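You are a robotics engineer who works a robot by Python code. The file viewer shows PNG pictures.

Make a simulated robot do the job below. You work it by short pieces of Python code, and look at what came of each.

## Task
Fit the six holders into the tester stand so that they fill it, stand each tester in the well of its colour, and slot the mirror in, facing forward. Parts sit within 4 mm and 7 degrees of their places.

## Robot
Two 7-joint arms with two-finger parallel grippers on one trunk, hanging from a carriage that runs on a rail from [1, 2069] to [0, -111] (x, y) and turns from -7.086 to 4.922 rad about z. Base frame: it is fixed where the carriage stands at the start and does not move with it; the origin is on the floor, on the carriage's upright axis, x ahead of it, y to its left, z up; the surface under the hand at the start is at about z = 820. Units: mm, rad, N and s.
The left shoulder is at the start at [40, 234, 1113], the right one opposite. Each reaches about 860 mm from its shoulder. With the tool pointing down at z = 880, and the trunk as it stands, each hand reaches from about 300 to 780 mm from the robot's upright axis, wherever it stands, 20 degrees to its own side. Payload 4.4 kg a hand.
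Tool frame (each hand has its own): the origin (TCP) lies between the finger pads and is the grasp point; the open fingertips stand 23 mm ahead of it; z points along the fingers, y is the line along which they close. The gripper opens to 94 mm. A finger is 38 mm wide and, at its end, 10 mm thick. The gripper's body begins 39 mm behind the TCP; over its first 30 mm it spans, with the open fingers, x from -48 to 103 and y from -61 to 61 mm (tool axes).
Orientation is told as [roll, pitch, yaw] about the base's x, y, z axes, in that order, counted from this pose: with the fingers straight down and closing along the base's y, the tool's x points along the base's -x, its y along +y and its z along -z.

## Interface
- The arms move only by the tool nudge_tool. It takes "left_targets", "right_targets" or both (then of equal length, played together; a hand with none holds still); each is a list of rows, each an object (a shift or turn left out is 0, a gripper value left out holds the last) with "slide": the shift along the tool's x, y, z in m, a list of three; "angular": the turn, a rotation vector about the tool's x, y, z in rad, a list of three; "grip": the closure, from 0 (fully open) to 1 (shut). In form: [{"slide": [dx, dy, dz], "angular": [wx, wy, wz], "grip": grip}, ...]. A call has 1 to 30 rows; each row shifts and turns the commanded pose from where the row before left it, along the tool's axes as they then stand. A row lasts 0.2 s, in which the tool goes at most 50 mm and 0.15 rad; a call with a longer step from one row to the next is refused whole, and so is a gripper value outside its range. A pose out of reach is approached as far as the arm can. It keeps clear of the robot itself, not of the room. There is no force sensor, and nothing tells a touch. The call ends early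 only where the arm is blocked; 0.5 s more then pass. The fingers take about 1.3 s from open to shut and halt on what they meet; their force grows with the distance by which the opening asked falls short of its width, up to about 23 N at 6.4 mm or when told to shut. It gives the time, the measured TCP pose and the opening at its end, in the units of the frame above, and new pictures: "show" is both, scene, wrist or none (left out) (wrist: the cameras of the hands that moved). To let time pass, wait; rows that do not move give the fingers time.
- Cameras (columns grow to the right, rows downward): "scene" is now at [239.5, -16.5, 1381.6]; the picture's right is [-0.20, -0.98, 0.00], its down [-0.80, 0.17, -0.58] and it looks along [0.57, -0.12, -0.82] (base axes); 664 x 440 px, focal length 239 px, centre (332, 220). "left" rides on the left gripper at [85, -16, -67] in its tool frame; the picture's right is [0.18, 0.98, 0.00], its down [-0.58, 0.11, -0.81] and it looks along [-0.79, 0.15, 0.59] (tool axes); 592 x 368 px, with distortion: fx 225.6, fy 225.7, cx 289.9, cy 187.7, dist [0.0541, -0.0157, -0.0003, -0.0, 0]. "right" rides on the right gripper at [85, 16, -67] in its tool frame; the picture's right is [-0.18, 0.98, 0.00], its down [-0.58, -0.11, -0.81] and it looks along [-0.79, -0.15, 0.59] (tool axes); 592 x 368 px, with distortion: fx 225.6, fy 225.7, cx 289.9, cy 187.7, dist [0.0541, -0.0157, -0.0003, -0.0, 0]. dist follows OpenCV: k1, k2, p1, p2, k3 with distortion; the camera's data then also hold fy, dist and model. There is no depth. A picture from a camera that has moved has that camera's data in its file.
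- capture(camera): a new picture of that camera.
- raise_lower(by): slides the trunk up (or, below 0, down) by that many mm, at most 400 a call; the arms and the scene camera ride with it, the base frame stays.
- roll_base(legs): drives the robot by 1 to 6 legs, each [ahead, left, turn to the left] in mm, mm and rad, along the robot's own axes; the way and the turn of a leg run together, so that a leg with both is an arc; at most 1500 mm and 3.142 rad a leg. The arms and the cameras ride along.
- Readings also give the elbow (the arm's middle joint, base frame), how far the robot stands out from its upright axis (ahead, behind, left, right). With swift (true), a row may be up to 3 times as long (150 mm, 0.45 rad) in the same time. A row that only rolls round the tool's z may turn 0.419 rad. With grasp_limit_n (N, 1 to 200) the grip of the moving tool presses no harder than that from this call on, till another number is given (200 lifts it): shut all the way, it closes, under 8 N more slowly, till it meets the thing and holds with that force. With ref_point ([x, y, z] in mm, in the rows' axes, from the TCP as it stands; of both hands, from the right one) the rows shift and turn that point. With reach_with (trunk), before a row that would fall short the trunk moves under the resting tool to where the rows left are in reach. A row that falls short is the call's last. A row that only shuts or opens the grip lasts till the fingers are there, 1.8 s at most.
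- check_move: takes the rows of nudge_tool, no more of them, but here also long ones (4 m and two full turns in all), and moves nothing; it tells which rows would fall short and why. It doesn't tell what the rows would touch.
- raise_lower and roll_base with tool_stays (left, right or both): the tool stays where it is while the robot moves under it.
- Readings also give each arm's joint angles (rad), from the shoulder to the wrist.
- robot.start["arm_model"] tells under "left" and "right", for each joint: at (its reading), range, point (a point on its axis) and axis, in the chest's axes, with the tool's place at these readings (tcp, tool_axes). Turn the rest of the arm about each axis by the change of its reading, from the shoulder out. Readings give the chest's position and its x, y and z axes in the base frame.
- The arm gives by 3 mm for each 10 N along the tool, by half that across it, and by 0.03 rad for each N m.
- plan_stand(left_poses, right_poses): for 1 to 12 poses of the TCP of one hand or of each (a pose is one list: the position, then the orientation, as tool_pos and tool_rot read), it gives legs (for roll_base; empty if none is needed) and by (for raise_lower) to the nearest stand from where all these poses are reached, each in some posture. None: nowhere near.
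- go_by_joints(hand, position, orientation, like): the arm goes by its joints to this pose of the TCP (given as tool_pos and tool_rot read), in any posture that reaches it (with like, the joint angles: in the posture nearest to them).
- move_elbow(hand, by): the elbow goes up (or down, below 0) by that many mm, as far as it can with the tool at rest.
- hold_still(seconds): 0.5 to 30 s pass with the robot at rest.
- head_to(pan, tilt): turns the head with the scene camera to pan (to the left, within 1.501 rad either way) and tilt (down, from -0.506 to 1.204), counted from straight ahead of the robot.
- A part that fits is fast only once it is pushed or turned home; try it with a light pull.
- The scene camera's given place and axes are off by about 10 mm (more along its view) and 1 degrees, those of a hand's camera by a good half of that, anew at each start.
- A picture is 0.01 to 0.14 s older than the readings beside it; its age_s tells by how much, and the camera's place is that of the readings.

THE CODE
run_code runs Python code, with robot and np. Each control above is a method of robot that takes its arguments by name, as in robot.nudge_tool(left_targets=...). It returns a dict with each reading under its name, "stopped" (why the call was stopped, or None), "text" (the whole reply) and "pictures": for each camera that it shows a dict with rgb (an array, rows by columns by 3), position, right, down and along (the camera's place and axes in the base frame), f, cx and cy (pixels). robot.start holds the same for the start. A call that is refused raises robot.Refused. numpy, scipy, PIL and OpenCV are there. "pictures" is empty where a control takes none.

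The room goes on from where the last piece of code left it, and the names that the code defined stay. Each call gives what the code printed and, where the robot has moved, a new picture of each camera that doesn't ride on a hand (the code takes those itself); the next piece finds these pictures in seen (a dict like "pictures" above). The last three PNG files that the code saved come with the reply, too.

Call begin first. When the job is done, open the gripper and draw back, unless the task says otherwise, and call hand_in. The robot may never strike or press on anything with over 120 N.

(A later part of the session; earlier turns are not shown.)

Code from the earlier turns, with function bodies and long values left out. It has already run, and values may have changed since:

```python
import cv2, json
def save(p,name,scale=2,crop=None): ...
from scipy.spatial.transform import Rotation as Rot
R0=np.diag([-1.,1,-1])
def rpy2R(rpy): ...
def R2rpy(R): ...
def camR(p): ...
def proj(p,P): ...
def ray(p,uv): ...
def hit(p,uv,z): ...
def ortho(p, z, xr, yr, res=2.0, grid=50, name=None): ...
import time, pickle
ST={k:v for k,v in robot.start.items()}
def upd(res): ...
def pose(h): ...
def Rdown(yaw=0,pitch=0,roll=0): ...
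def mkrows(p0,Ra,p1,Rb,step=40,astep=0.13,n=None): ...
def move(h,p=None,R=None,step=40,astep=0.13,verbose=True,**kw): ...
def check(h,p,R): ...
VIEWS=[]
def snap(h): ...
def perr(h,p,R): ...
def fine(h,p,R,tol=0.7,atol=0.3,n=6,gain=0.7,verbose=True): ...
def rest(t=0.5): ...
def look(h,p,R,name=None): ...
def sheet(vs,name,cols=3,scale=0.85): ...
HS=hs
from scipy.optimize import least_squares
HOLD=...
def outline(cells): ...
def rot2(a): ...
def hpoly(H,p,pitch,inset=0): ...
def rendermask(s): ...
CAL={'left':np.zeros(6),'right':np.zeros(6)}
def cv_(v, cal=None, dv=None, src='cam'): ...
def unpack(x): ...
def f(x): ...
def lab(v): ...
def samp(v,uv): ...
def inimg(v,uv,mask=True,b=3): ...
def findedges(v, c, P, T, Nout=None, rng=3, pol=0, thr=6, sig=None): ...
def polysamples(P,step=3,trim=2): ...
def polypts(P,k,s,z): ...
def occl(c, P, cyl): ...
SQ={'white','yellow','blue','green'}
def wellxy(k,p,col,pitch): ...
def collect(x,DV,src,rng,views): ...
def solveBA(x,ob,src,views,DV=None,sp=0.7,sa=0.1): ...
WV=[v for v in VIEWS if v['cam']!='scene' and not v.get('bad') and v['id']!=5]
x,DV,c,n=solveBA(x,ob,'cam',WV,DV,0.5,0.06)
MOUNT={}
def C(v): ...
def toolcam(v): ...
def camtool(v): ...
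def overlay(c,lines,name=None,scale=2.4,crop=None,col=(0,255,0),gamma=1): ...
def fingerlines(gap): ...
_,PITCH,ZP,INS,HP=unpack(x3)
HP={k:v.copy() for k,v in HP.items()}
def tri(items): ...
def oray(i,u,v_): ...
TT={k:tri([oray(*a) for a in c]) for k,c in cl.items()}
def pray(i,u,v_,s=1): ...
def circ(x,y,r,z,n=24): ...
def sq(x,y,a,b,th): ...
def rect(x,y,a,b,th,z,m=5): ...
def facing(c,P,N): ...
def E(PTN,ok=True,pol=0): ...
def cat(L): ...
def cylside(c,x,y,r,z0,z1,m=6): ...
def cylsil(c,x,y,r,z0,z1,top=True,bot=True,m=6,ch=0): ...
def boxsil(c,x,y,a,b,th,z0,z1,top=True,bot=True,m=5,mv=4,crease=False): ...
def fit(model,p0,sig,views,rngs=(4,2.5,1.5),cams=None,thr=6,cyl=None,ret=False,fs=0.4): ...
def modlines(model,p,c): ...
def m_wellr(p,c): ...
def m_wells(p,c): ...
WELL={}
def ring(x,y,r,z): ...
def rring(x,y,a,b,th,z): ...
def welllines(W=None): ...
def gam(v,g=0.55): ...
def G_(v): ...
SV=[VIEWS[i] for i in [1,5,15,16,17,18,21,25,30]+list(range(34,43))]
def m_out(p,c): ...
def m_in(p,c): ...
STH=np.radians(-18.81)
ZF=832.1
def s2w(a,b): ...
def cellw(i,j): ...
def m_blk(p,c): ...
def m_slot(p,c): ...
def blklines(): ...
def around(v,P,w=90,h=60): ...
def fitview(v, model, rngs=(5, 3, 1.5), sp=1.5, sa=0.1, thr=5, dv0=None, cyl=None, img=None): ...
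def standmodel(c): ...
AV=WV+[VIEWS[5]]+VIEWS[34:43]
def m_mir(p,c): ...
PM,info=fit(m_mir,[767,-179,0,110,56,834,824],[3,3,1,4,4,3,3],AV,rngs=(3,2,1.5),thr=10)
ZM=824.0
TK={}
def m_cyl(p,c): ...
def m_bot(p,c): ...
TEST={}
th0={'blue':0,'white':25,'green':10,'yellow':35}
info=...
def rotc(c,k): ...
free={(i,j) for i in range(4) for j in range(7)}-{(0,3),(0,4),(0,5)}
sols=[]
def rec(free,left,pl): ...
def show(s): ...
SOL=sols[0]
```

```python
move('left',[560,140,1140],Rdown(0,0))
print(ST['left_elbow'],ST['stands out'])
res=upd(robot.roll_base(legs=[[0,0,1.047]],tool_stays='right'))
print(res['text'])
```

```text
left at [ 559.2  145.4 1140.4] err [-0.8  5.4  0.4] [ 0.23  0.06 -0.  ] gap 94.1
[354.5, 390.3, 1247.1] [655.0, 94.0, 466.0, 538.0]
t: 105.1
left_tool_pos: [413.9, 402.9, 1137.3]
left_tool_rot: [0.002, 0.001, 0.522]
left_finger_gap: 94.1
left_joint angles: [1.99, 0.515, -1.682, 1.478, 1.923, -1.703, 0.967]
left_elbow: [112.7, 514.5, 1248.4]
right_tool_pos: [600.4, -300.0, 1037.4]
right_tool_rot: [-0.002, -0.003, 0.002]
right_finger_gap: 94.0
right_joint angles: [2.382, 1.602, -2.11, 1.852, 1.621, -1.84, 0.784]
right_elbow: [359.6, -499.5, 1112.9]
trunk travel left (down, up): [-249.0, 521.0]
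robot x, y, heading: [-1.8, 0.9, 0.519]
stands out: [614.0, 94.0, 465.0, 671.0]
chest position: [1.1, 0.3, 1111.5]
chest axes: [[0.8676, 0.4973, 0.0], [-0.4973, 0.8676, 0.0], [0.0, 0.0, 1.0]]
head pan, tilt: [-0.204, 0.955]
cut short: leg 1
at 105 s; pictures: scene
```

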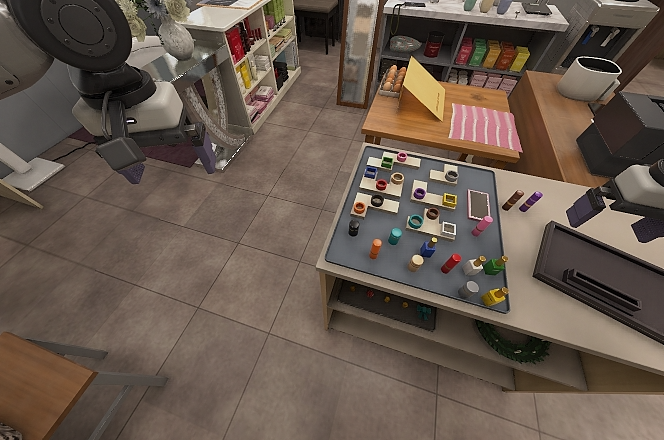

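```python
BODY={'left':[(0,368),(0,250),(25,250),(95,236),(176,240),(372,254),(475,262),(500,275),(592,300),(592,368)],
'right':[(0,368),(0,300),(100,290),(128,260),(212,253),(392,239),(450,238),(470,275),(592,300),(592,368)]}
def gmask(v,gap):
    m=np.zeros((368,592),np.uint8); cv2.fillPoly(m,[np.array(BODY[v['cam']])],1); c=toolcam(v)
    for s in(-1,1):
        for (z0,z1,t,w) in[(0,23.5,10.5,19.5),(-32,0,17,19.5),(-45,-28,22,26)]:
            P=np.array([[x,s*(gap/2+y),z] for x in(-w,w) for y in(-1,t) for z in(z0,z1)]); uv=proj(c,P); uv=uv[np.isfinite(uv).all(1)]
            cv2.fillConvexPoly(m,cv2.convexHull(uv.round().astype(np.int32)),1)
    return cv2.dilate(m,np.ones((5,5),np.uint8))>0
_snap=snap
def snap(h):
    v=_snap(h)
    if h!='scene': v['gap']=ST[h+'_finger_gap']; v['mask']=gmask(v,v['gap'])
    return v
INS=0.75
HS_={k:dict(p=HP[k].copy(),z=ZP,where='mat') for k in HOLD}
RO={c:(16.1 if c in SQ else 17.6 if c in('teal','black','tan','grey') else 15.1) for c in WELL}
def wellpos(col):
    for k in HOLD:
        if col in HOLD[k]['wells']: return wellxy(k,HS_[k]['p'],col,42.0),HS_[k]['z'],k
TS={k:dict(xy=TEST[k][:2].copy(),z0=820. if k in('brown','purple') else 824.,where='mat') for k in TEST}
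TH={k:(67 if k in SQ else 43 if TK[k]=='big' else 68) for k in TEST}
def occluders(skip=()):
    cyl=[]
    for col in WELL:
        xy,z,k=wellpos(col)
        if HS_[k]['where']!='hand' and k not in skip: cyl.append((*xy,RO[col]*(1.42 if col in SQ else 1)+1.5,z+0.5,z+18))
    for k,t in TS.items():
        if t['where']!='hand' and k not in skip: cyl.append((*t['xy'],17.5 if k in SQ else 14 if TK[k]=='big' else 11,t['z0'],t['z0']+TH[k]+1))
    return cyl
def m_plate(k,p,z,step=4):
    Pp=hpoly(HOLD[k],np.array([0,0,0.]),42.0,INS); kk,ss=polysamples(Pp,step)
    return E(polypts(hpoly(HOLD[k],p,42.0,INS),kk,ss,z),True,1)
def matmodel(c): return [m_plate(k,H['p'],H['z']) for k,H in HS_.items() if H['where']=='mat']
def locate(h,model,sp=1.5,sa=0.1,rngs=(5,3,1.5),v=None,gamma=False,thr=8):
    v=v or snap(h)
    d,info=fitview(v,model,rngs,sp,sa,thr,cyl=occluders(),img=G_(v) if gamma else None); DV[v['id']]=d
    p,R=camtool(v); v['vp'],v['vR']=p,R; v['info']=info
    return v
def rel(h,dp=(0,0,0),dr=(0,0,0),n=1,extra=1,**kw):
    p0,Ra=pose(h); Rb=Rot.from_rotvec(np.radians(dr)).as_matrix()@Ra
    return upd(robot.nudge_tool(**{h+'_targets':mkrows(p0,Ra,p0+np.array(dp,float),Rb,n=n)+[{}]*extra},**kw))
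move('right',[690,-60,960],Rdown(0,0)); rest(0.5)
print(ST['right_joint angles'])
def rep(v): print(v['id'],'vis',v['vp'].round(2),np.degrees(R2rpy(v['vR'])).round(2),'read-vis',(v['tp']-v['vp']).round(1),'dv',DV[v['id']].round(2),v['info'])
v=locate('right',matmodel); rep(v)
save(v,'a.png',2)
```

```text
right at [689.4 -59.2 959.9] err [-0.6  0.8 -0.1] [-0.23 -0.06  0.11] gap 94.0
[1.93, 0.937, -2.094, 1.517, 1.794, -1.361, 1.021]
43 vis [689.59 -58.97 959.61] [-0.25 -0.14  0.09] read-vis [ 0.4 -0.1  0.5] dv [-0.63 -0.23 -0.19 -0.05 -0.04  0.07] {'n': 279, 'med': 0.08, 'inl': 1.0, 'sd': array([0.13, 0.15, 0.21])}
at 107 s; pictures: scene, a.png
```

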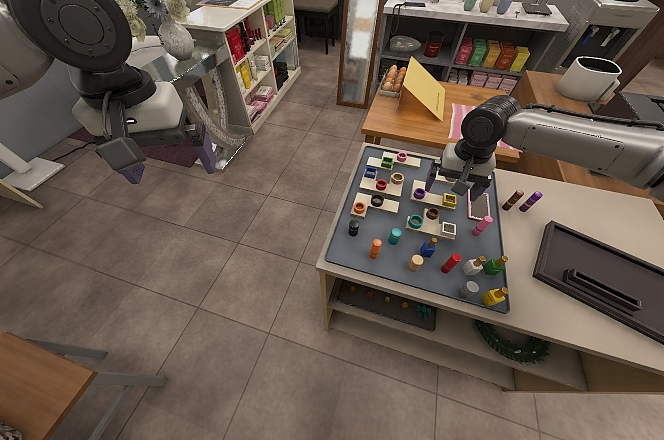

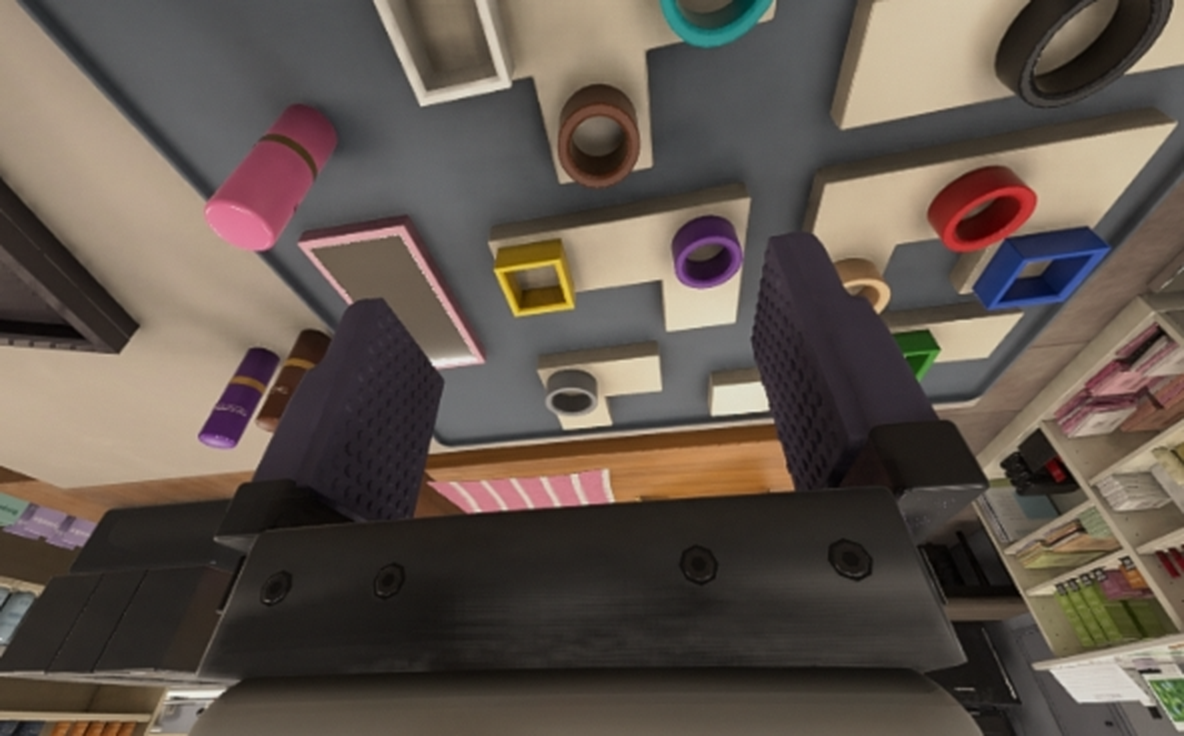

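```python
cmd=v['vp'].copy(); last=v
for dp,dr,n in [((1,0,0),0,1),((1,0,0),0,1),((-1,0,0),0,1),((0,0.5,0),0,1),((0,0.5,0),0,1),((0,-2,0),0,1),((0,0,-15),0,5),((0,0,0),0.3,1),((0,0,0),0.3,1),((0,0,15),0,5),((0,0,-15),0,1),((0,0,15),0,1),((-1,1,0),-0.6,1)]:
    rel('right',dp,(0,0,dr),n,extra=2); cmd+=dp
    w=locate('right',matmodel)
    print(dp,dr,'step',(w['vp']-last['vp']).round(2),'vs cmd',(w['vp']-cmd).round(2),'rpy',np.degrees(R2rpy(w['vR'])).round(2),'read-vis',(w['tp']-w['vp']).round(1),'dv',DV[w['id']][:3].round(1),ST['t'])
    last=w
```

```text
(1, 0, 0) 0 step [ 2.22 -0.5   0.13] vs cmd [ 1.22 -0.5   0.13] rpy [-0.23 -0.15  0.08] read-vis [ 0.8 -0.4  0.4] dv [ 0.4 -0.4 -0.6] 108.1
(1, 0, 0) 0 step [ 0.91  0.55 -0.04] vs cmd [1.13 0.05 0.08] rpy [-0.25 -0.15  0.1 ] read-vis [ 0.1 -0.5 -0.2] dv [-0.9 -0.3  1.2] 108.8
(-1, 0, 0) 0 step [-1.41 -0.53 -0.13] vs cmd [ 0.72 -0.48 -0.05] rpy [-0.25 -0.17  0.08] read-vis [-1.5 -0.2  0.5] dv [ 0.1 -0.2 -0.5] 109.5
(0, 0.5, 0) 0 step [-0.3   0.98  1.05] vs cmd [0.42 0.   1.  ] rpy [-0.24 -0.16  0.11] read-vis [ 0.6 -0.2 -0.5] dv [-1.1 -1.1  0.1] 110.2
(0, 0.5, 0) 0 step [ 0.56  1.54 -0.96] vs cmd [0.98 1.04 0.04] rpy [-0.25 -0.15  0.11] read-vis [ 0.1 -0.2  0.6] dv [ 0.2 -0.3 -0.8] 110.9
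(0, -2, 0) 0 step [-0.22 -2.67 -0.07] vs cmd [ 0.76  0.37 -0.03] rpy [-0.25 -0.17  0.07] read-vis [-0.7  0.7  0. ] dv [-0.5 -1.2 -0.9] 111.6
(0, 0, -15) 0 step [  1.26  -0.37 -14.32] vs cmd [2.02 0.   0.65] rpy [-0.26 -0.17  0.11] read-vis [0.6 0.5 0.9] dv [-1.4 -0.5 -0.2] 113.3
(0, 0, 0) 0.3 step [-0.09 -0.14 -0.23] vs cmd [ 1.93 -0.13  0.42] rpy [-0.26 -0.14  0.1 ] read-vis [0.7 0.5 1. ] dv [-1.4 -0.5 -0.2] 113.9
(0, 0, 0) 0.3 step [-0.02 -0.03 -0.08] vs cmd [ 1.91 -0.17  0.34] rpy [-0.25 -0.15  0.62] read-vis [0.6 0.4 1. ] dv [ 0.4 -0.2 -1.3] 114.6
(0, 0, 15) 0 step [-1.24 -0.75 15.21] vs cmd [ 0.67 -0.92  0.55] rpy [-0.25 -0.13  0.58] read-vis [-0.1  0.9  0. ] dv [-0.3 -0.1 -0.4] 116.1
(0, 0, -15) 0 step [  1.26   1.18 -14.94] vs cmd [1.93 0.26 0.61] rpy [-0.25 -0.16  0.58] read-vis [-0.2  0.  -0.1] dv [-1.1 -0.3 -0.5] 117.0
(0, 0, 15) 0 step [-0.71  0.94 14.32] vs cmd [ 1.23  1.2  -0.07] rpy [-0.23 -0.17  0.6 ] read-vis [ 0.5  0.3 -0.4] dv [-0.6  0.1  0.3] 117.8
(-1, 1, 0) -0.6 step [0.12 0.71 0.39] vs cmd [2.35 0.91 0.32] rpy [-0.25 -0.16  0.09] read-vis [-0.6 -1.6  0.5] dv [ 0.2 -0.6 -0.1] 118.5
at 119 s; pictures: scene
```

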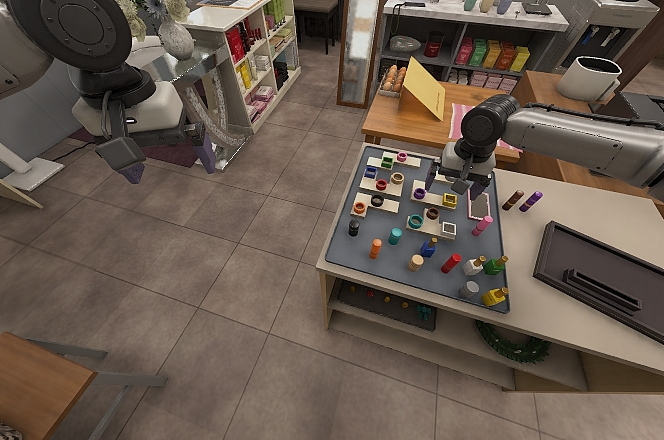

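```python
for dp,dr,n in [((0,0,0),0.15,1)]*8+[((0,0,0),-0.15,1)]*5+[((0.25,0,0),0,1)]*8+[((0,0,-0.3),0,1)]*6:
    rel('right',dp,(0,0,dr),n,extra=2); cmd+=dp
    w=locate('right',matmodel,rngs=(3,1.5))
    print(dp,dr,'step',(w['vp']-last['vp']).round(2),'vs cmd',(w['vp']-cmd).round(2),'rpy',np.degrees(R2rpy(w['vR'])).round(2),ST['right_joint angles'],ST['chest position'])
    last=w
```

```text
(0, 0, 0) 0.15 step [-1.02 -0.42 -0.14] vs cmd [1.33 0.49 0.18] rpy [-0.26 -0.17  0.1 ] [1.927, 0.934, -2.089, 1.51, 1.792, -1.363, 1.018] [-0.7, 0.4, 1112.2]
(0, 0, 0) 0.15 step [0.03 0.07 0.02] vs cmd [1.36 0.56 0.2 ] rpy [-0.25 -0.17  0.1 ] [1.927, 0.934, -2.089, 1.51, 1.794, -1.363, 1.018] [-0.7, 0.4, 1112.2]
(0, 0, 0) 0.15 step [-0.01  0.02  0.01] vs cmd [1.34 0.58 0.21] rpy [-0.26 -0.16  0.1 ] [1.927, 0.934, -2.089, 1.51, 1.792, -1.363, 1.018] [-0.7, 0.4, 1112.2]
(0, 0, 0) 0.15 step [ 0.02 -0.01 -0.  ] vs cmd [1.37 0.58 0.21] rpy [-0.25 -0.16  0.61] [1.927, 0.934, -2.087, 1.51, 1.792, -1.365, 1.009] [-0.7, 0.4, 1112.2]
(0, 0, 0) 0.15 step [ 0.38 -1.17 -0.04] vs cmd [ 1.74 -0.59  0.17] rpy [-0.25 -0.14  0.6 ] [1.927, 0.935, -2.087, 1.51, 1.792, -1.365, 1.007] [-0.7, 0.4, 1112.2]
(0, 0, 0) 0.15 step [-0.02  0.13  0.97] vs cmd [ 1.72 -0.46  1.13] rpy [-0.23 -0.16  0.61] [1.929, 0.935, -2.087, 1.51, 1.792, -1.367, 1.007] [-0.7, 0.4, 1112.2]
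(0, 0, 0) 0.15 step [-0.03  0.03 -0.95] vs cmd [ 1.69 -0.42  0.18] rpy [-0.24 -0.18  1.14] [1.925, 0.937, -2.087, 1.51, 1.791, -1.365, 0.998] [-0.7, 0.4, 1112.2]
(0, 0, 0) 0.15 step [-0.32  0.98  0.95] vs cmd [1.37 0.56 1.13] rpy [-0.24 -0.18  1.09] [1.927, 0.935, -2.086, 1.51, 1.792, -1.367, 1.0] [-0.7, 0.4, 1112.2]
(0, 0, 0) -0.15 step [ 1.3  -0.6   0.07] vs cmd [ 2.68 -0.04  1.2 ] rpy [-0.25 -0.16  1.12] [1.925, 0.934, -2.086, 1.504, 1.792, -1.367, 0.995] [-0.7, 0.4, 1112.2]
(0, 0, 0) -0.15 step [-0.06  0.06  0.93] vs cmd [2.61 0.01 2.13] rpy [-0.24 -0.18  1.11] [1.927, 0.934, -2.084, 1.504, 1.794, -1.37, 0.995] [-0.7, 0.4, 1112.2]
(0, 0, 0) -0.15 step [ 0.04 -0.08 -0.95] vs cmd [ 2.66 -0.07  1.18] rpy [-0.24 -0.17  0.59] [1.925, 0.934, -2.084, 1.504, 1.792, -1.368, 1.005] [-0.7, 0.4, 1112.2]
(0, 0, 0) -0.15 step [-0.01  0.02  0.  ] vs cmd [ 2.65 -0.05  1.18] rpy [-0.24 -0.16  0.61] [1.925, 0.934, -2.084, 1.504, 1.792, -1.368, 1.004] [-0.7, 0.4, 1112.2]
(0, 0, 0) -0.15 step [-1.28  0.78 -0.04] vs cmd [1.37 0.73 1.14] rpy [-0.24 -0.14  0.62] [1.939, 0.929, -2.11, 1.51, 1.803, -1.354, 1.005] [-0.6, 0.4, 1113.0]
(0.25, 0, 0) 0 step [ 0.   -0.09 -1.07] vs cmd [1.13 0.64 0.07] rpy [-0.24 -0.16  0.61] [1.937, 0.93, -2.11, 1.51, 1.803, -1.353, 1.007] [-0.7, 0.4, 1112.9]
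(0.25, 0, 0) 0 step [0.01 0.05 0.99] vs cmd [0.89 0.69 1.06] rpy [-0.25 -0.17  0.61] [1.939, 0.93, -2.108, 1.51, 1.803, -1.354, 1.005] [-0.7, 0.4, 1113.0]
(0.25, 0, 0) 0 step [ 0.97  0.25 -1.16] vs cmd [ 1.61  0.93 -0.1 ] rpy [-0.23 -0.15  0.63] [1.936, 0.927, -2.108, 1.506, 1.803, -1.353, 1.004] [-0.7, 0.4, 1113.0]
(0.25, 0, 0) 0 step [ 0.27 -0.92  0.1 ] vs cmd [1.63 0.01 0.  ] rpy [-0.24 -0.16  0.62] [1.936, 0.929, -2.108, 1.504, 1.803, -1.353, 1.002] [-0.7, 0.3, 1113.0]
(0.25, 0, 0) 0 step [ 0.    0.06 -0.01] vs cmd [ 1.38  0.07 -0.01] rpy [-0.24 -0.15  0.6 ] [1.936, 0.929, -2.108, 1.504, 1.803, -1.353, 1.002] [-0.7, 0.4, 1113.0]
(0.25, 0, 0) 0 step [-0.02  0.01  0.  ] vs cmd [ 1.11  0.08 -0.01] rpy [-0.23 -0.15  0.61] [1.936, 0.929, -2.108, 1.504, 1.803, -1.353, 1.002] [-0.7, 0.4, 1113.0]
(0.25, 0, 0) 0 step [ 0.01  0.02 -0.02] vs cmd [ 0.88  0.1  -0.02] rpy [-0.24 -0.15  0.61] [1.936, 0.929, -2.108, 1.504, 1.803, -1.353, 1.002] [-0.7, 0.4, 1113.0]
(0.25, 0, 0) 0 step [0.01 0.   0.01] vs cmd [ 0.64  0.1  -0.01] rpy [-0.24 -0.15  0.61] [1.936, 0.929, -2.108, 1.504, 1.803, -1.353, 1.002] [-0.7, 0.4, 1113.0]
(0, 0, -0.3) 0 step [ 0.01 -0.01  0.  ] vs cmd [0.64 0.09 0.29] rpy [-0.24 -0.15  0.61] [1.936, 0.929, -2.108, 1.504, 1.803, -1.353, 1.002] [-0.7, 0.4, 1113.0]
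(0, 0, -0.3) 0 step [-0.02 -0.01  0.02] vs cmd [0.63 0.08 0.61] rpy [-0.24 -0.15  0.61] [1.936, 0.929, -2.108, 1.504, 1.803, -1.353, 1.002] [-0.7, 0.4, 1113.0]
(0, 0, -0.3) 0 step [ 0.01  0.01 -0.05] vs cmd [0.64 0.08 0.86] rpy [-0.23 -0.16  0.61] [1.936, 0.929, -2.108, 1.504, 1.803, -1.353, 1.002] [-0.7, 0.4, 1113.0]
(0, 0, -0.3) 0 step [-0.02 -0.    0.02] vs cmd [0.62 0.08 1.18] rpy [-0.23 -0.16  0.61] [1.936, 0.929, -2.108, 1.504, 1.803, -1.353, 1.002] [-0.7, 0.4, 1113.0]
(0, 0, -0.3) 0 step [ 0.96  0.42 -1.01] vs cmd [1.57 0.5  0.47] rpy [-0.24 -0.16  0.62] [1.932, 0.927, -2.107, 1.501, 1.803, -1.353, 1.0] [-0.7, 0.4, 1113.0]
(0, 0, -0.3) 0 step [-0.99 -0.46 -0.13] vs cmd [0.59 0.04 0.63] rpy [-0.25 -0.17  0.6 ] [1.934, 0.93, -2.107, 1.504, 1.801, -1.353, 1.004] [-0.7, 0.3, 1113.0]
at 137 s; pictures: scene
```

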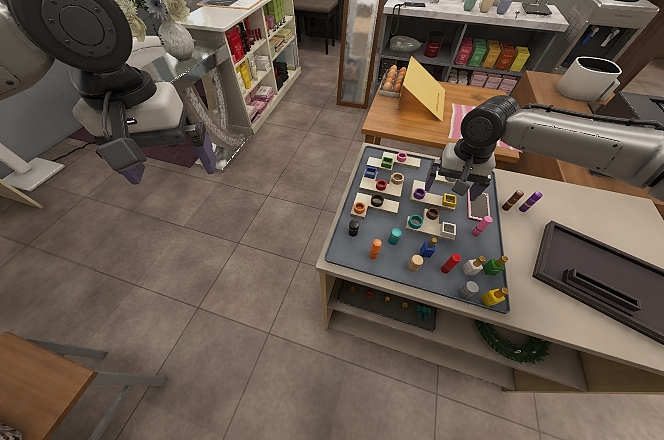

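```python
def grip(h,gap=None,val=None,**kw):
    g=val if val is not None else float(np.clip(1-gap/94.,0,1))
    res=upd(robot.nudge_tool(**{h+'_targets':[{'grip':g},{},{}]},**kw)); return ST[h+'_finger_gap']
def verr(v,p,R): return v['vp']-p, np.degrees(Rot.from_matrix(v['vR']@R.T).as_rotvec())
def servo(h,p,R,model,tol=(0.65,0.65,0.8),atol=0.33,n=6,gain=0.8,verbose=True,**kw):
    p=np.array(p,float)
    for i in range(n+1):
        v=locate(h,model,**kw); e,a=verr(v,p,R)
        if v['info'].get('inl',0)<0.6 or np.abs(DV[v['id']][:3]).max()>4: print('servo: poor fit',v['info'],DV[v['id']]); break
        if ((np.abs(e)<tol).all() and np.abs(a).max()<atol) or i==n: break
        rel(h,-e*gain*(np.abs(e)>0.3),-a*gain*(np.abs(a)>0.28),n=max(1,int(np.linalg.norm(e)/20)+1),extra=2)
    if verbose: print('servo',i,'at',v['vp'].round(1),'err',e.round(2),a.round(2),v['info'])
    return v
def go(h,p,R,step=40,**kw):
    t=check(h,p,R)['text']
    if 'every row' not in t: raise RuntimeError(t)
    res=move(h,p,R,step=step,**kw)
    if res['stopped']: raise RuntimeError(res['stopped'])
    rest(0.5)
xy,z,k=wellpos('brown'); Rg=Rdown(90)
go('right',[*xy,955],Rg)
print(grip('right',43))
go('right',[*xy,895],Rg,step=20)
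v=servo('right',[*xy,895],Rg,matmodel)
im=v['rgb'].copy(); im[v['mask']]=im[v['mask']]*0.7+[60,0,0]
w=dict(C(v)); w['rgb']=im
overlay(w,modlines(lambda p,c:matmodel(c),None,w),'a.png',2.4); print(ST['right_joint angles'])
```

```text
right at [687.4 -51.7 955.2] err [0.8 0.3 0.2] [ 0.23  0.11 -0.1 ] gap 94.0
43.5
right at [685.7 -50.8 894.6] err [-0.9  1.2 -0.4] [ 0.17  0.11 -0.22] gap 43.5
servo 1 at [686.6 -51.6 894.4] err [ 0.03  0.42 -0.55] [ 0.16  0.1  -0.21] {'n': 205, 'med': 0.12, 'inl': 1.0, 'sd': array([0.13, 0.14, 0.13])}
[1.763, 0.929, -2.025, 1.506, 1.714, -1.279, -0.518]
at 145 s; pictures: scene, a.png
```

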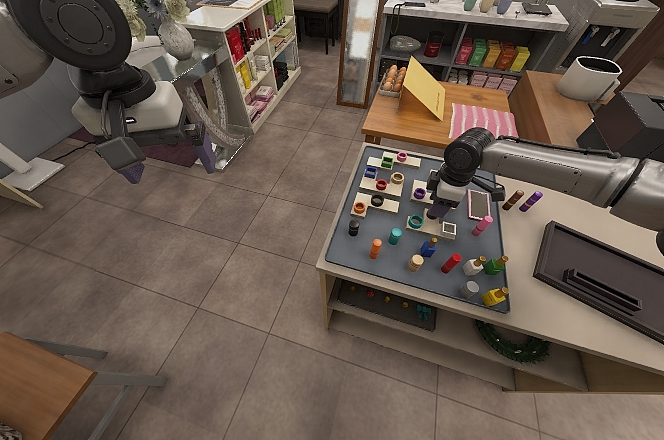

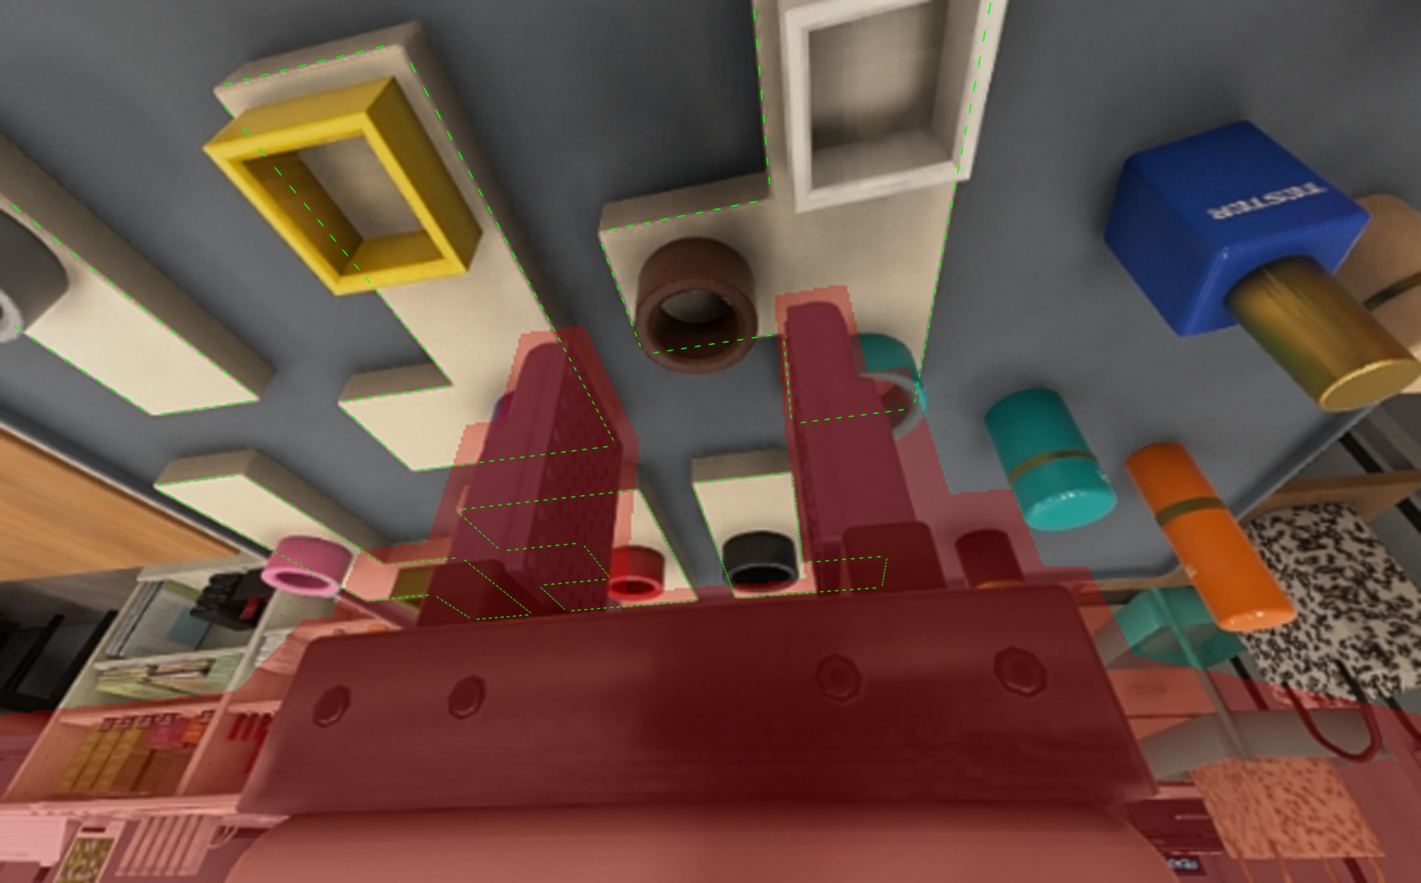

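```python
def camin(c,t,R):
    # camera expressed in an object frame (object pose t,R in c's frame)
    o=dict(c); Rc=R.T@camR(c); o.update(position=R.T@(c['position']-t),right=Rc[:,0],down=Rc[:,1],along=Rc[:,2]); return o
def Rz(a): return Rot.from_euler('z',a).as_matrix()
def holdermodel(k,wells=True):
    z0=np.zeros(3)
    cyl=[(*wellxy(k,z0,col,42.),RO[col]*(1.42 if col in SQ else 1)+1,0.5,17.5) for col in HOLD[k]['wells']]
    def m(c):
        P,T,N,ok,pol=m_plate(k,z0,0,3); L=[(P,T,N,ok&~occl(c,P,cyl),pol)]
        if wells:
            for i,col in enumerate(HOLD[k]['wells']):
                x,y=wellxy(k,z0,col,42.)
                W=boxsil(c,x,y,32.2,32.2,0,0,16.3) if col in SQ else cylsil(c,x,y,RO[col],0,16.3,m=3)
                L+=[(P,T,N,ok&~occl(c,P,cyl[:i]+cyl[i+1:]),pol) for P,T,N,ok,pol in W]
        return L
    return m
def fitobj(v,c,model,t0,R0_,pivot,sig,rngs=(5,3,1.5),thr=8,wcyl=None):
    sig=np.array(sig,float); q=np.zeros(6); pv=t0+R0_@pivot
    def P_(q):
        d=q*sig; dR=Rot.from_rotvec(R0_@np.radians(d[3:])).as_matrix(); return pv+dR@(t0-pv)+R0_@d[:3],dR@R0_
    for rng in rngs:
        t,R=P_(q); co=camin(c,t,R); P,T,N,ok,pol=cat(model(co))
        o,uv,n,G=findedges(v,co,P,T,N,rng,pol,thr); o&=ok
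        if wcyl: o&=~occl(c,P@R.T+t,wcyl)
        P=P[o];uv=uv[o];n=n[o]
        if len(P)<8: return t,R,dict(n=len(P),inl=0)
        def res(q,raw=False):
            t,R=P_(q); e=np.nan_to_num(((proj(c,P@R.T+t)-uv)*n).sum(1))
            if raw: return e
            return np.r_[np.sign(e)*np.sqrt(np.log1p((e/max(0.4,rng/4))**2)),q]
        so=least_squares(res,q,max_nfev=40); q=so.x
    e=res(q,True); t,R=P_(q)
    return t,R,dict(n=len(e),med=round(float(np.median(np.abs(e))),2),inl=round(float((np.abs(e)<0.7).mean()),2),d=(q*sig).round(2),sd=(np.sqrt(np.diag(np.linalg.inv(so.jac.T@so.jac)))*sig).round(2))
def objlines(model,c,t,R):
    P,T,N,ok,pol=cat(model(camin(c,t,R))); return [[R@(a-b*0.8)+t,R@(a+b*0.8)+t] for a,b in zip(P[ok],T[ok])]
HELD={}
def inhand(v,sig=(1,1,1,1.5,1.5,1.5),rngs=(4,2.5,1.5),name=None):
    k=HELD['k']; m=holdermodel(k); c=toolcam(v)
    t,R,info=fitobj(v,c,m,HELD['t'],HELD['R'],np.r_[wellxy(k,np.zeros(3),HELD['well'],42.),8],sig,rngs)
    if name: overlay(c,objlines(m,c,t,R),name,2.4)
    return t,R,info
def grab_holder(k,well,Rg,off=(0,0),zg=862):
    xy,z,_=wellpos(well); xy=xy+off
    rel('right',[0,0,zg+1-pose('right')[0][2]],n=4,extra=2)
    v=servo('right',[*xy,zg],Rg,matmodel)
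    g=grip('right',val=1.0); print('gap',g)
    v=locate('right',matmodel); rep(v)
    H=HS_[k]; HELD.clear(); HELD.update(k=k,well=well,t=v['vR'].T@(np.r_[H['p'][:2],H['z']]-v['vp']),R=v['vR'].T@Rz(H['p'][2]))
    t,R,info=inhand(v); print('gripped',info); HELD.update(t=t,R=R); H['where']='hand'
    rel('right',[0,0,30],n=6,extra=3)
    v=snap('right'); t,R,info=inhand(v,name='a.png'); print('lifted',info,'gap',ST['right_finger_gap']); HELD.update(t=t,R=R)
    print('tilt in hand',np.degrees(Rot.from_matrix(R0@R).as_euler('xyz')).round(2))
grab_holder('T','brown',Rg)
```

```text
servo 0 at [686.4 -52.2 862.4] err [-0.22 -0.19  0.39] [ 0.16  0.06 -0.28] {'n': 146, 'med': 0.14, 'inl': 0.99, 'sd': array([0.13, 0.12, 0.12])}
gap 30.6
87 vis [685.85 -52.23 862.61] [ 0.1  -0.13 89.66] read-vis [-0.4  0.9  0.4] dv [-0.14 -0.04 -0.39 -0.05 -0.02 -0.06] {'n': 137, 'med': 0.16, 'inl': 0.99, 'sd': array([0.13, 0.13, 0.12])}
gripped {'n': 76, 'med': 0.3, 'inl': 0.79, 'd': array([ 0.18, -0.35,  0.77, -0.62,  0.1 , -0.33]), 'sd': array([0.07, 0.08, 0.13, 0.15, 0.15, 0.07])}
lifted {'n': 75, 'med': 0.25, 'inl': 0.8, 'd': array([ 0.15, -0.4 ,  0.12, -0.  ,  0.18, -0.06]), 'sd': array([0.07, 0.09, 0.12, 0.15, 0.14, 0.07])} gap 30.6
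tilt in hand [ -0.76   0.17 -89.97]
at 149 s; pictures: scene, a.png
```

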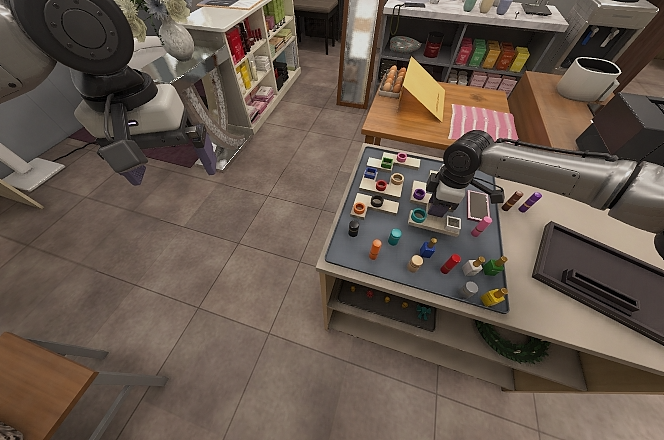

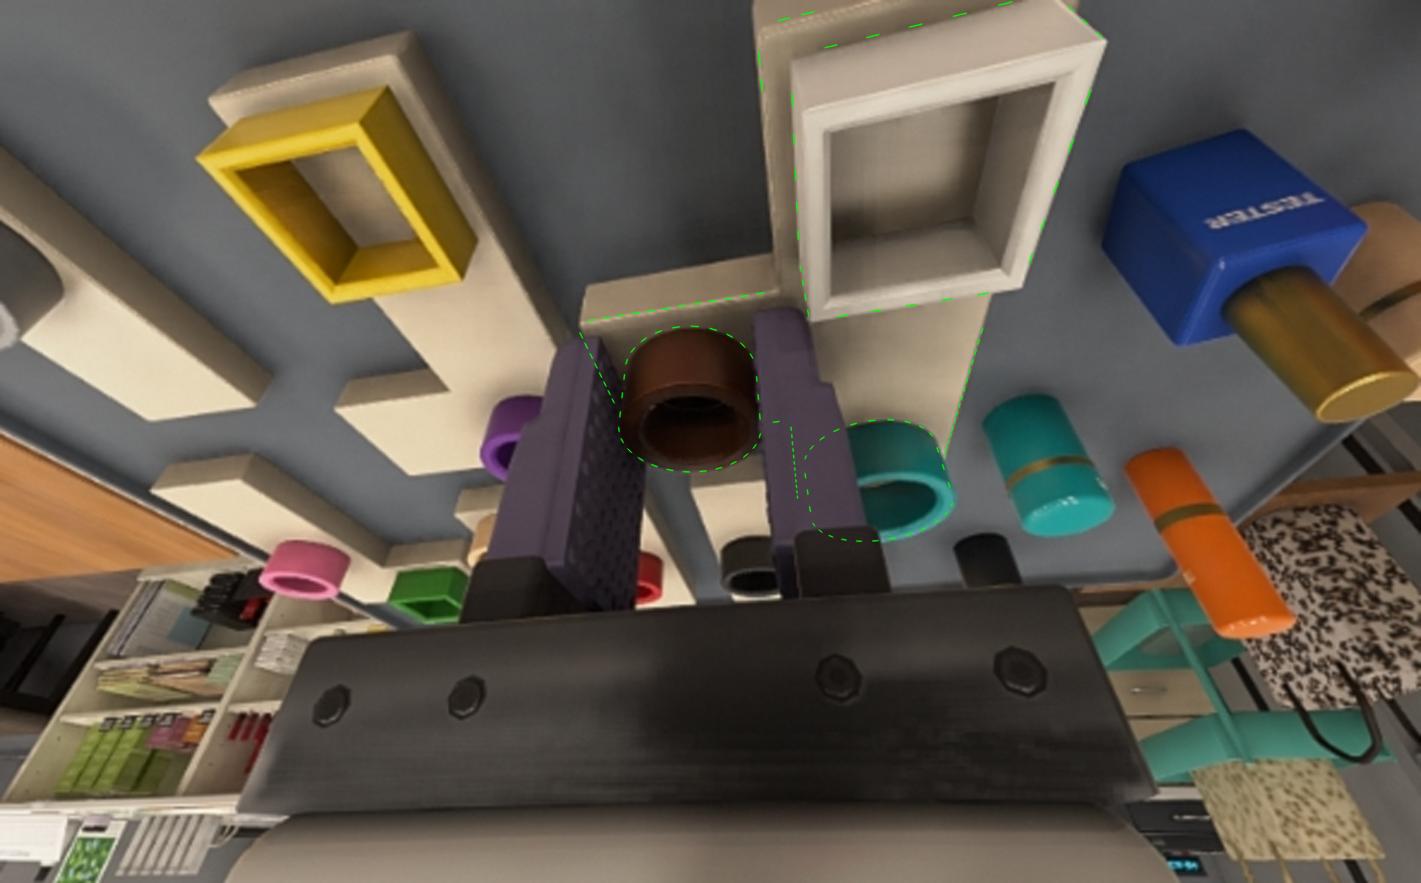

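```python
CV=[VIEWS[i] for i in (43,84,85,86)]; print([(v['id'],v['tp'][2]) for v in CV],len(VIEWS))
def m_dims(p,c):
    ins,zp,zb,sqo,rs,rb,zw=p; L=[]; cyl=occluders()+[(*wellxy('T',HP['T'],col,42.),RO[col]*(1.42 if col in SQ else 1)+1.5,ZP+.5,ZP+18) for col in HOLD['T']['wells']]
    for k in ('T','L2','L1'):
        kk,ss=polysamples(hpoly(HOLD[k],np.zeros(3),42.,0.75),4); Q=hpoly(HOLD[k],HP[k],42.,ins)
        t=polypts(Q,kk,ss,zp); b=polypts(Q,kk,ss,zb)
        L+=[E(t,~occl(c,t[0],cyl),1),E(b,(facing(c,b[0],b[2])>0.35)&~occl(c,b[0],cyl),0)]
        for col in HOLD[k]['wells']:
            x,y=wellxy(k,HP[k],col,42.); oc=[q for q in cyl if np.hypot(q[0]-x,q[1]-y)>5]
            W=boxsil(c,x,y,sqo,sqo,0,zp,zw) if col in SQ else cylsil(c,x,y,rb if RO[col]>17 else rs,zp,zw,m=3)
            L+=[(P,T,N,ok&~occl(c,P,oc),pol) for P,T,N,ok,pol in W]
    return L
p,info=fit(m_dims,[.75,ZP,824,32.2,15.1,17.6,853],[.5,.5,1,.5,.5,.5,1],CV,rngs=(2,1.5),thr=8); print(p,info)
for v in CV:
    t,R,info=fitobj(v,C(v),holdermodel('T'),np.r_[HP['T'][:2],ZP],Rz(HP['T'][2]),np.array([42,42,8.]),(1,1,1,1.5,1.5,1.5),(3,1.5)); print(v['id'],info)
```

```text
[(43, np.float64(960.1)), (84, np.float64(894.9)), (85, np.float64(895.1)), (86, np.float64(863.1))] 89
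[  0.754 836.689 824.216  32.025  15.057  17.609 853.763] {'n': 875, 'nv': 4, 'med': 0.15, 'inl': 0.93, 'sd': array([0.02, 0.03, 0.06, 0.04, 0.04, 0.05, 0.05])}
43 {'n': 82, 'med': 0.13, 'inl': 0.95, 'd': array([ 0.08,  0.03,  0.09,  0.1 ,  1.01, -0.  ]), 'sd': array([0.11, 0.06, 0.26, 0.35, 0.23, 0.13])}
84 {'n': 93, 'med': 0.27, 'inl': 0.92, 'd': array([-0.13, -0.13,  0.56, -0.23, -0.29, -0.33]), 'sd': array([0.05, 0.11, 0.17, 0.2 , 0.17, 0.08])}
85 {'n': 94, 'med': 0.3, 'inl': 0.97, 'd': array([-0.16, -0.16,  0.64, -0.14, -0.43, -0.32]), 'sd': array([0.05, 0.11, 0.17, 0.2 , 0.17, 0.08])}
86 {'n': 79, 'med': 0.26, 'inl': 0.8, 'd': array([-0.15,  0.  ,  0.43, -0.93, -0.26, -0.02]), 'sd': array([0.06, 0.08, 0.11, 0.19, 0.14, 0.09])}
at 149 s; pictures: none, as the robot has not moved
```

```python
ZP=836.65; WH=17.05; PT=12.5
for k in HS_: HS_[k]['z']=ZP
for c_ in SQ: RO[c_]=16.0
def holdermodel(k,wells=True):
    z0=np.zeros(3)
    cyl=[(*wellxy(k,z0,col,42.),RO[col]*(1.42 if col in SQ else 1)+1,0.5,18) for col in HOLD[k]['wells']]
    def m(c):
        P,T,N,ok,pol=m_plate(k,z0,0,3); f=facing(c,P,N); L=[(P,T,N,ok&~occl(c,P,cyl)&((f<-0.03)|(f>0.15)),np.where(f>0,0,1))]
        if wells:
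            for i,col in enumerate(HOLD[k]['wells']):
                x,y=wellxy(k,z0,col,42.)
                W=boxsil(c,x,y,32.0,32.0,0,0,WH) if col in SQ else cylsil(c,x,y,RO[col],0,WH,m=3)
                L+=[(P,T,N,ok&~occl(c,P,cyl[:i]+cyl[i+1:]),pol) for P,T,N,ok,pol in W]
        return L
    return m
for v in CV+[VIEWS[87]]:
    t,R,info=fitobj(v,C(v),holdermodel('T'),np.r_[HP['T'][:2],ZP],Rz(HP['T'][2]),np.array([42,42,8.]),(1,1,1,1.5,1.5,1.5),(3,1.5)); print(v['id'],info)
t,R,info=inhand(VIEWS[88]); print(info); HELD.update(t=t,R=R); print('tilt in hand',np.degrees(Rot.from_matrix(R0@R).as_euler('xyz')).round(2))
def target(k):
    r_,o=SOL[k]; return np.r_[cellw(*o),STH+r_*np.pi/2]
ZH=ZF+PT
def toolfor(p,z):
    Rt=Rz(p[2])@HELD['R'].T; return np.r_[p[:2],z]-Rt@HELD['t'],Rt
p,R=pose('right'); go('right',[p[0],p[1],985],R,step=25)
pt,Rt=toolfor(target('T'),ZH); print(pt,np.degrees(R2rpy(Rt)))
go('right',[pt[0],pt[1],985],Rt,step=25); print(ST['right_joint angles'])
v=snap('right'); t,R,info=inhand(v,name='a.png'); print(info)
```

```text
43 {'n': 82, 'med': 0.11, 'inl': 0.96, 'd': array([ 0.12,  0.02, -0.26,  0.05,  0.51,  0.04]), 'sd': array([0.11, 0.06, 0.27, 0.34, 0.23, 0.13])}
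84 {'n': 94, 'med': 0.18, 'inl': 0.97, 'd': array([-0.15, -0.13,  0.24,  0.07, -0.27, -0.28]), 'sd': array([0.05, 0.1 , 0.14, 0.2 , 0.15, 0.08])}
85 {'n': 93, 'med': 0.18, 'inl': 0.99, 'd': array([-0.13, -0.12,  0.2 ,  0.11, -0.26, -0.26]), 'sd': array([0.05, 0.1 , 0.15, 0.2 , 0.15, 0.08])}
86 {'n': 78, 'med': 0.21, 'inl': 0.85, 'd': array([-0.09,  0.22, -0.56, -1.07,  0.44,  0.13]), 'sd': array([0.07, 0.07, 0.1 , 0.2 , 0.13, 0.08])}
87 {'n': 72, 'med': 0.25, 'inl': 0.83, 'd': array([ 0.22, -0.2 ,  0.05, -0.55,  0.53, -0.23]), 'sd': array([0.08, 0.09, 0.13, 0.19, 0.15, 0.08])}
{'n': 64, 'med': 0.2, 'inl': 0.92, 'd': array([-0.31,  0.66,  0.31,  0.47, -0.98,  0.27]), 'sd': array([0.07, 0.08, 0.15, 0.18, 0.17, 0.07])}
tilt in hand [ -0.29  -0.81 -89.69]
right at [685.  -49.3 984.3] err [-0.3  1.9 -0.7] [0. 0. 0.] gap 30.6
[ 631.789 -394.821  869.428] [  0.81   -0.285 -19.124]
right at [ 635.  -396.   989.2] err [ 3.2 -1.2  4.2] [-0.06  0.2   0.22] gap 30.6
[2.084, 1.686, -1.909, 1.62, 1.529, -1.735, 0.789]
{'n': 52, 'med': 0.23, 'inl': 0.87, 'd': array([-0.05, -0.07, -0.01,  0.21,  0.05,  0.06]), 'sd': array([0.07, 0.08, 0.13, 0.18, 0.18, 0.09])}
at 155 s; pictures: scene, a.png
```

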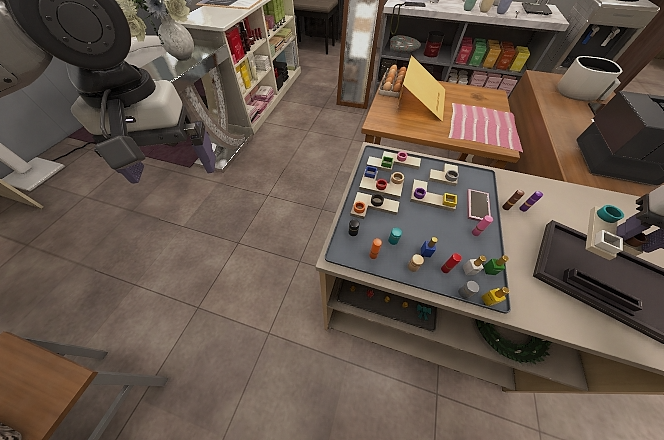

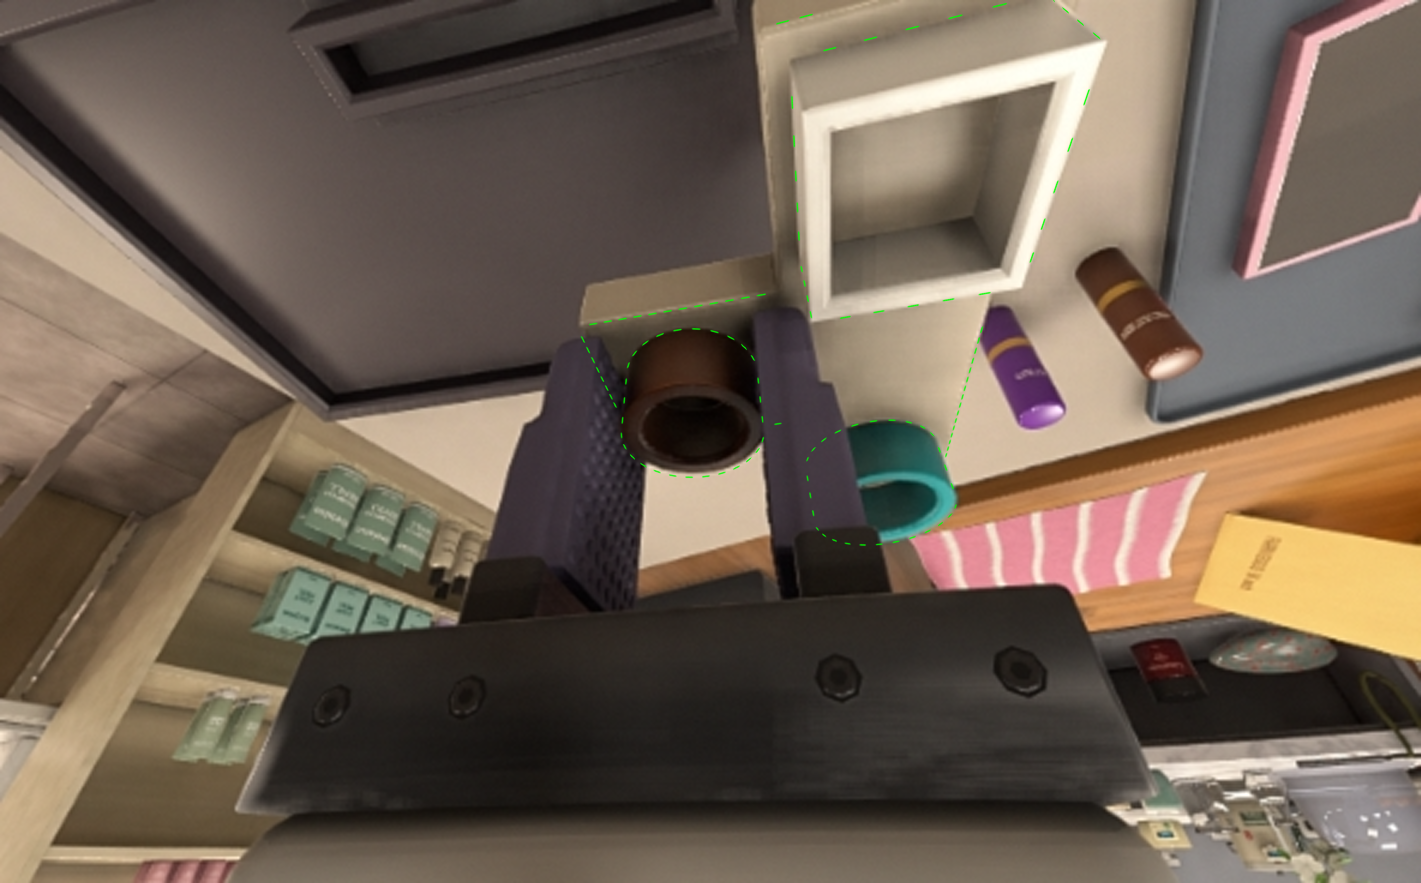

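```python
def mkref(v,model,t,R):
    co=camin(toolcam(v),t,R); P,T,N,ok,pol=cat(model(co))
    o,uv,n,G=findedges(v,co,P,T,N,2.0,pol,8); o&=ok
    # move each sample in 3D so that it projects onto the edge found
    P=P[o];T=T[o];N=N[o];pol=pol[o]
    d=ray(co,uv[o]); L=((P-co['position'])*d).sum(1); P2=co['position']+d*L[:,None]
    return (P2,T,N,np.ones(len(P2),bool),pol)
def setheld(k,well,v):
    H=HS_[k]; t=v['vR'].T@(np.r_[H['p'][:2],H['z']]-v['vp']); R=v['vR'].T@Rz(H['p'][2])
    HELD.clear(); HELD.update(k=k,well=well,t=t,R=R,t0=t,R0=R,ref=mkref(v,holdermodel(k),t,R))
def inhand(v,sig=(0.7,0.7,0.7,0.6,0.6,1.0),rngs=(3,2,1.2),name=None,store=True):
    k=HELD['k']; m=lambda c:[HELD['ref']]; c=toolcam(v)
    t,R,info=fitobj(v,c,m,HELD['t0'],HELD['R0'],np.r_[wellxy(k,np.zeros(3),HELD['well'],42.),8],sig,rngs)
    if name: overlay(c,objlines(m,c,t,R),name,2.4)
    if store: HELD.update(t=t,R=R)
    return t,R,info
setheld('T','brown',VIEWS[86])
for i in (86,87,88,89): print(i,inhand(VIEWS[i],name='a.png')[2])
print('tilt in hand',np.degrees(Rot.from_matrix(R0@HELD['R']).as_euler('xyz')).round(2))
```

```text
86 {'n': 77, 'med': 0.01, 'inl': 1.0, 'd': array([-0.  ,  0.  ,  0.  ,  0.  , -0.01, -0.  ]), 'sd': array([0.05, 0.06, 0.08, 0.15, 0.1 , 0.07])}
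87 {'n': 69, 'med': 0.05, 'inl': 1.0, 'd': array([ 0.69, -0.14,  0.09,  0.01, -0.02, -0.03]), 'sd': array([0.06, 0.07, 0.1 , 0.16, 0.11, 0.07])}
88 {'n': 69, 'med': 0.07, 'inl': 1.0, 'd': array([ 0.7 , -0.14,  0.02, -0.02,  0.08, -0.05]), 'sd': array([0.06, 0.07, 0.1 , 0.16, 0.11, 0.07])}
89 {'n': 46, 'med': 0.12, 'inl': 0.98, 'd': array([ 0.7 , -0.17,  0.19,  0.16,  0.11,  0.02]), 'sd': array([0.06, 0.08, 0.12, 0.21, 0.2 , 0.09])}
tilt in hand [  0.01   0.05 -89.61]
at 155 s; pictures: a.png
```

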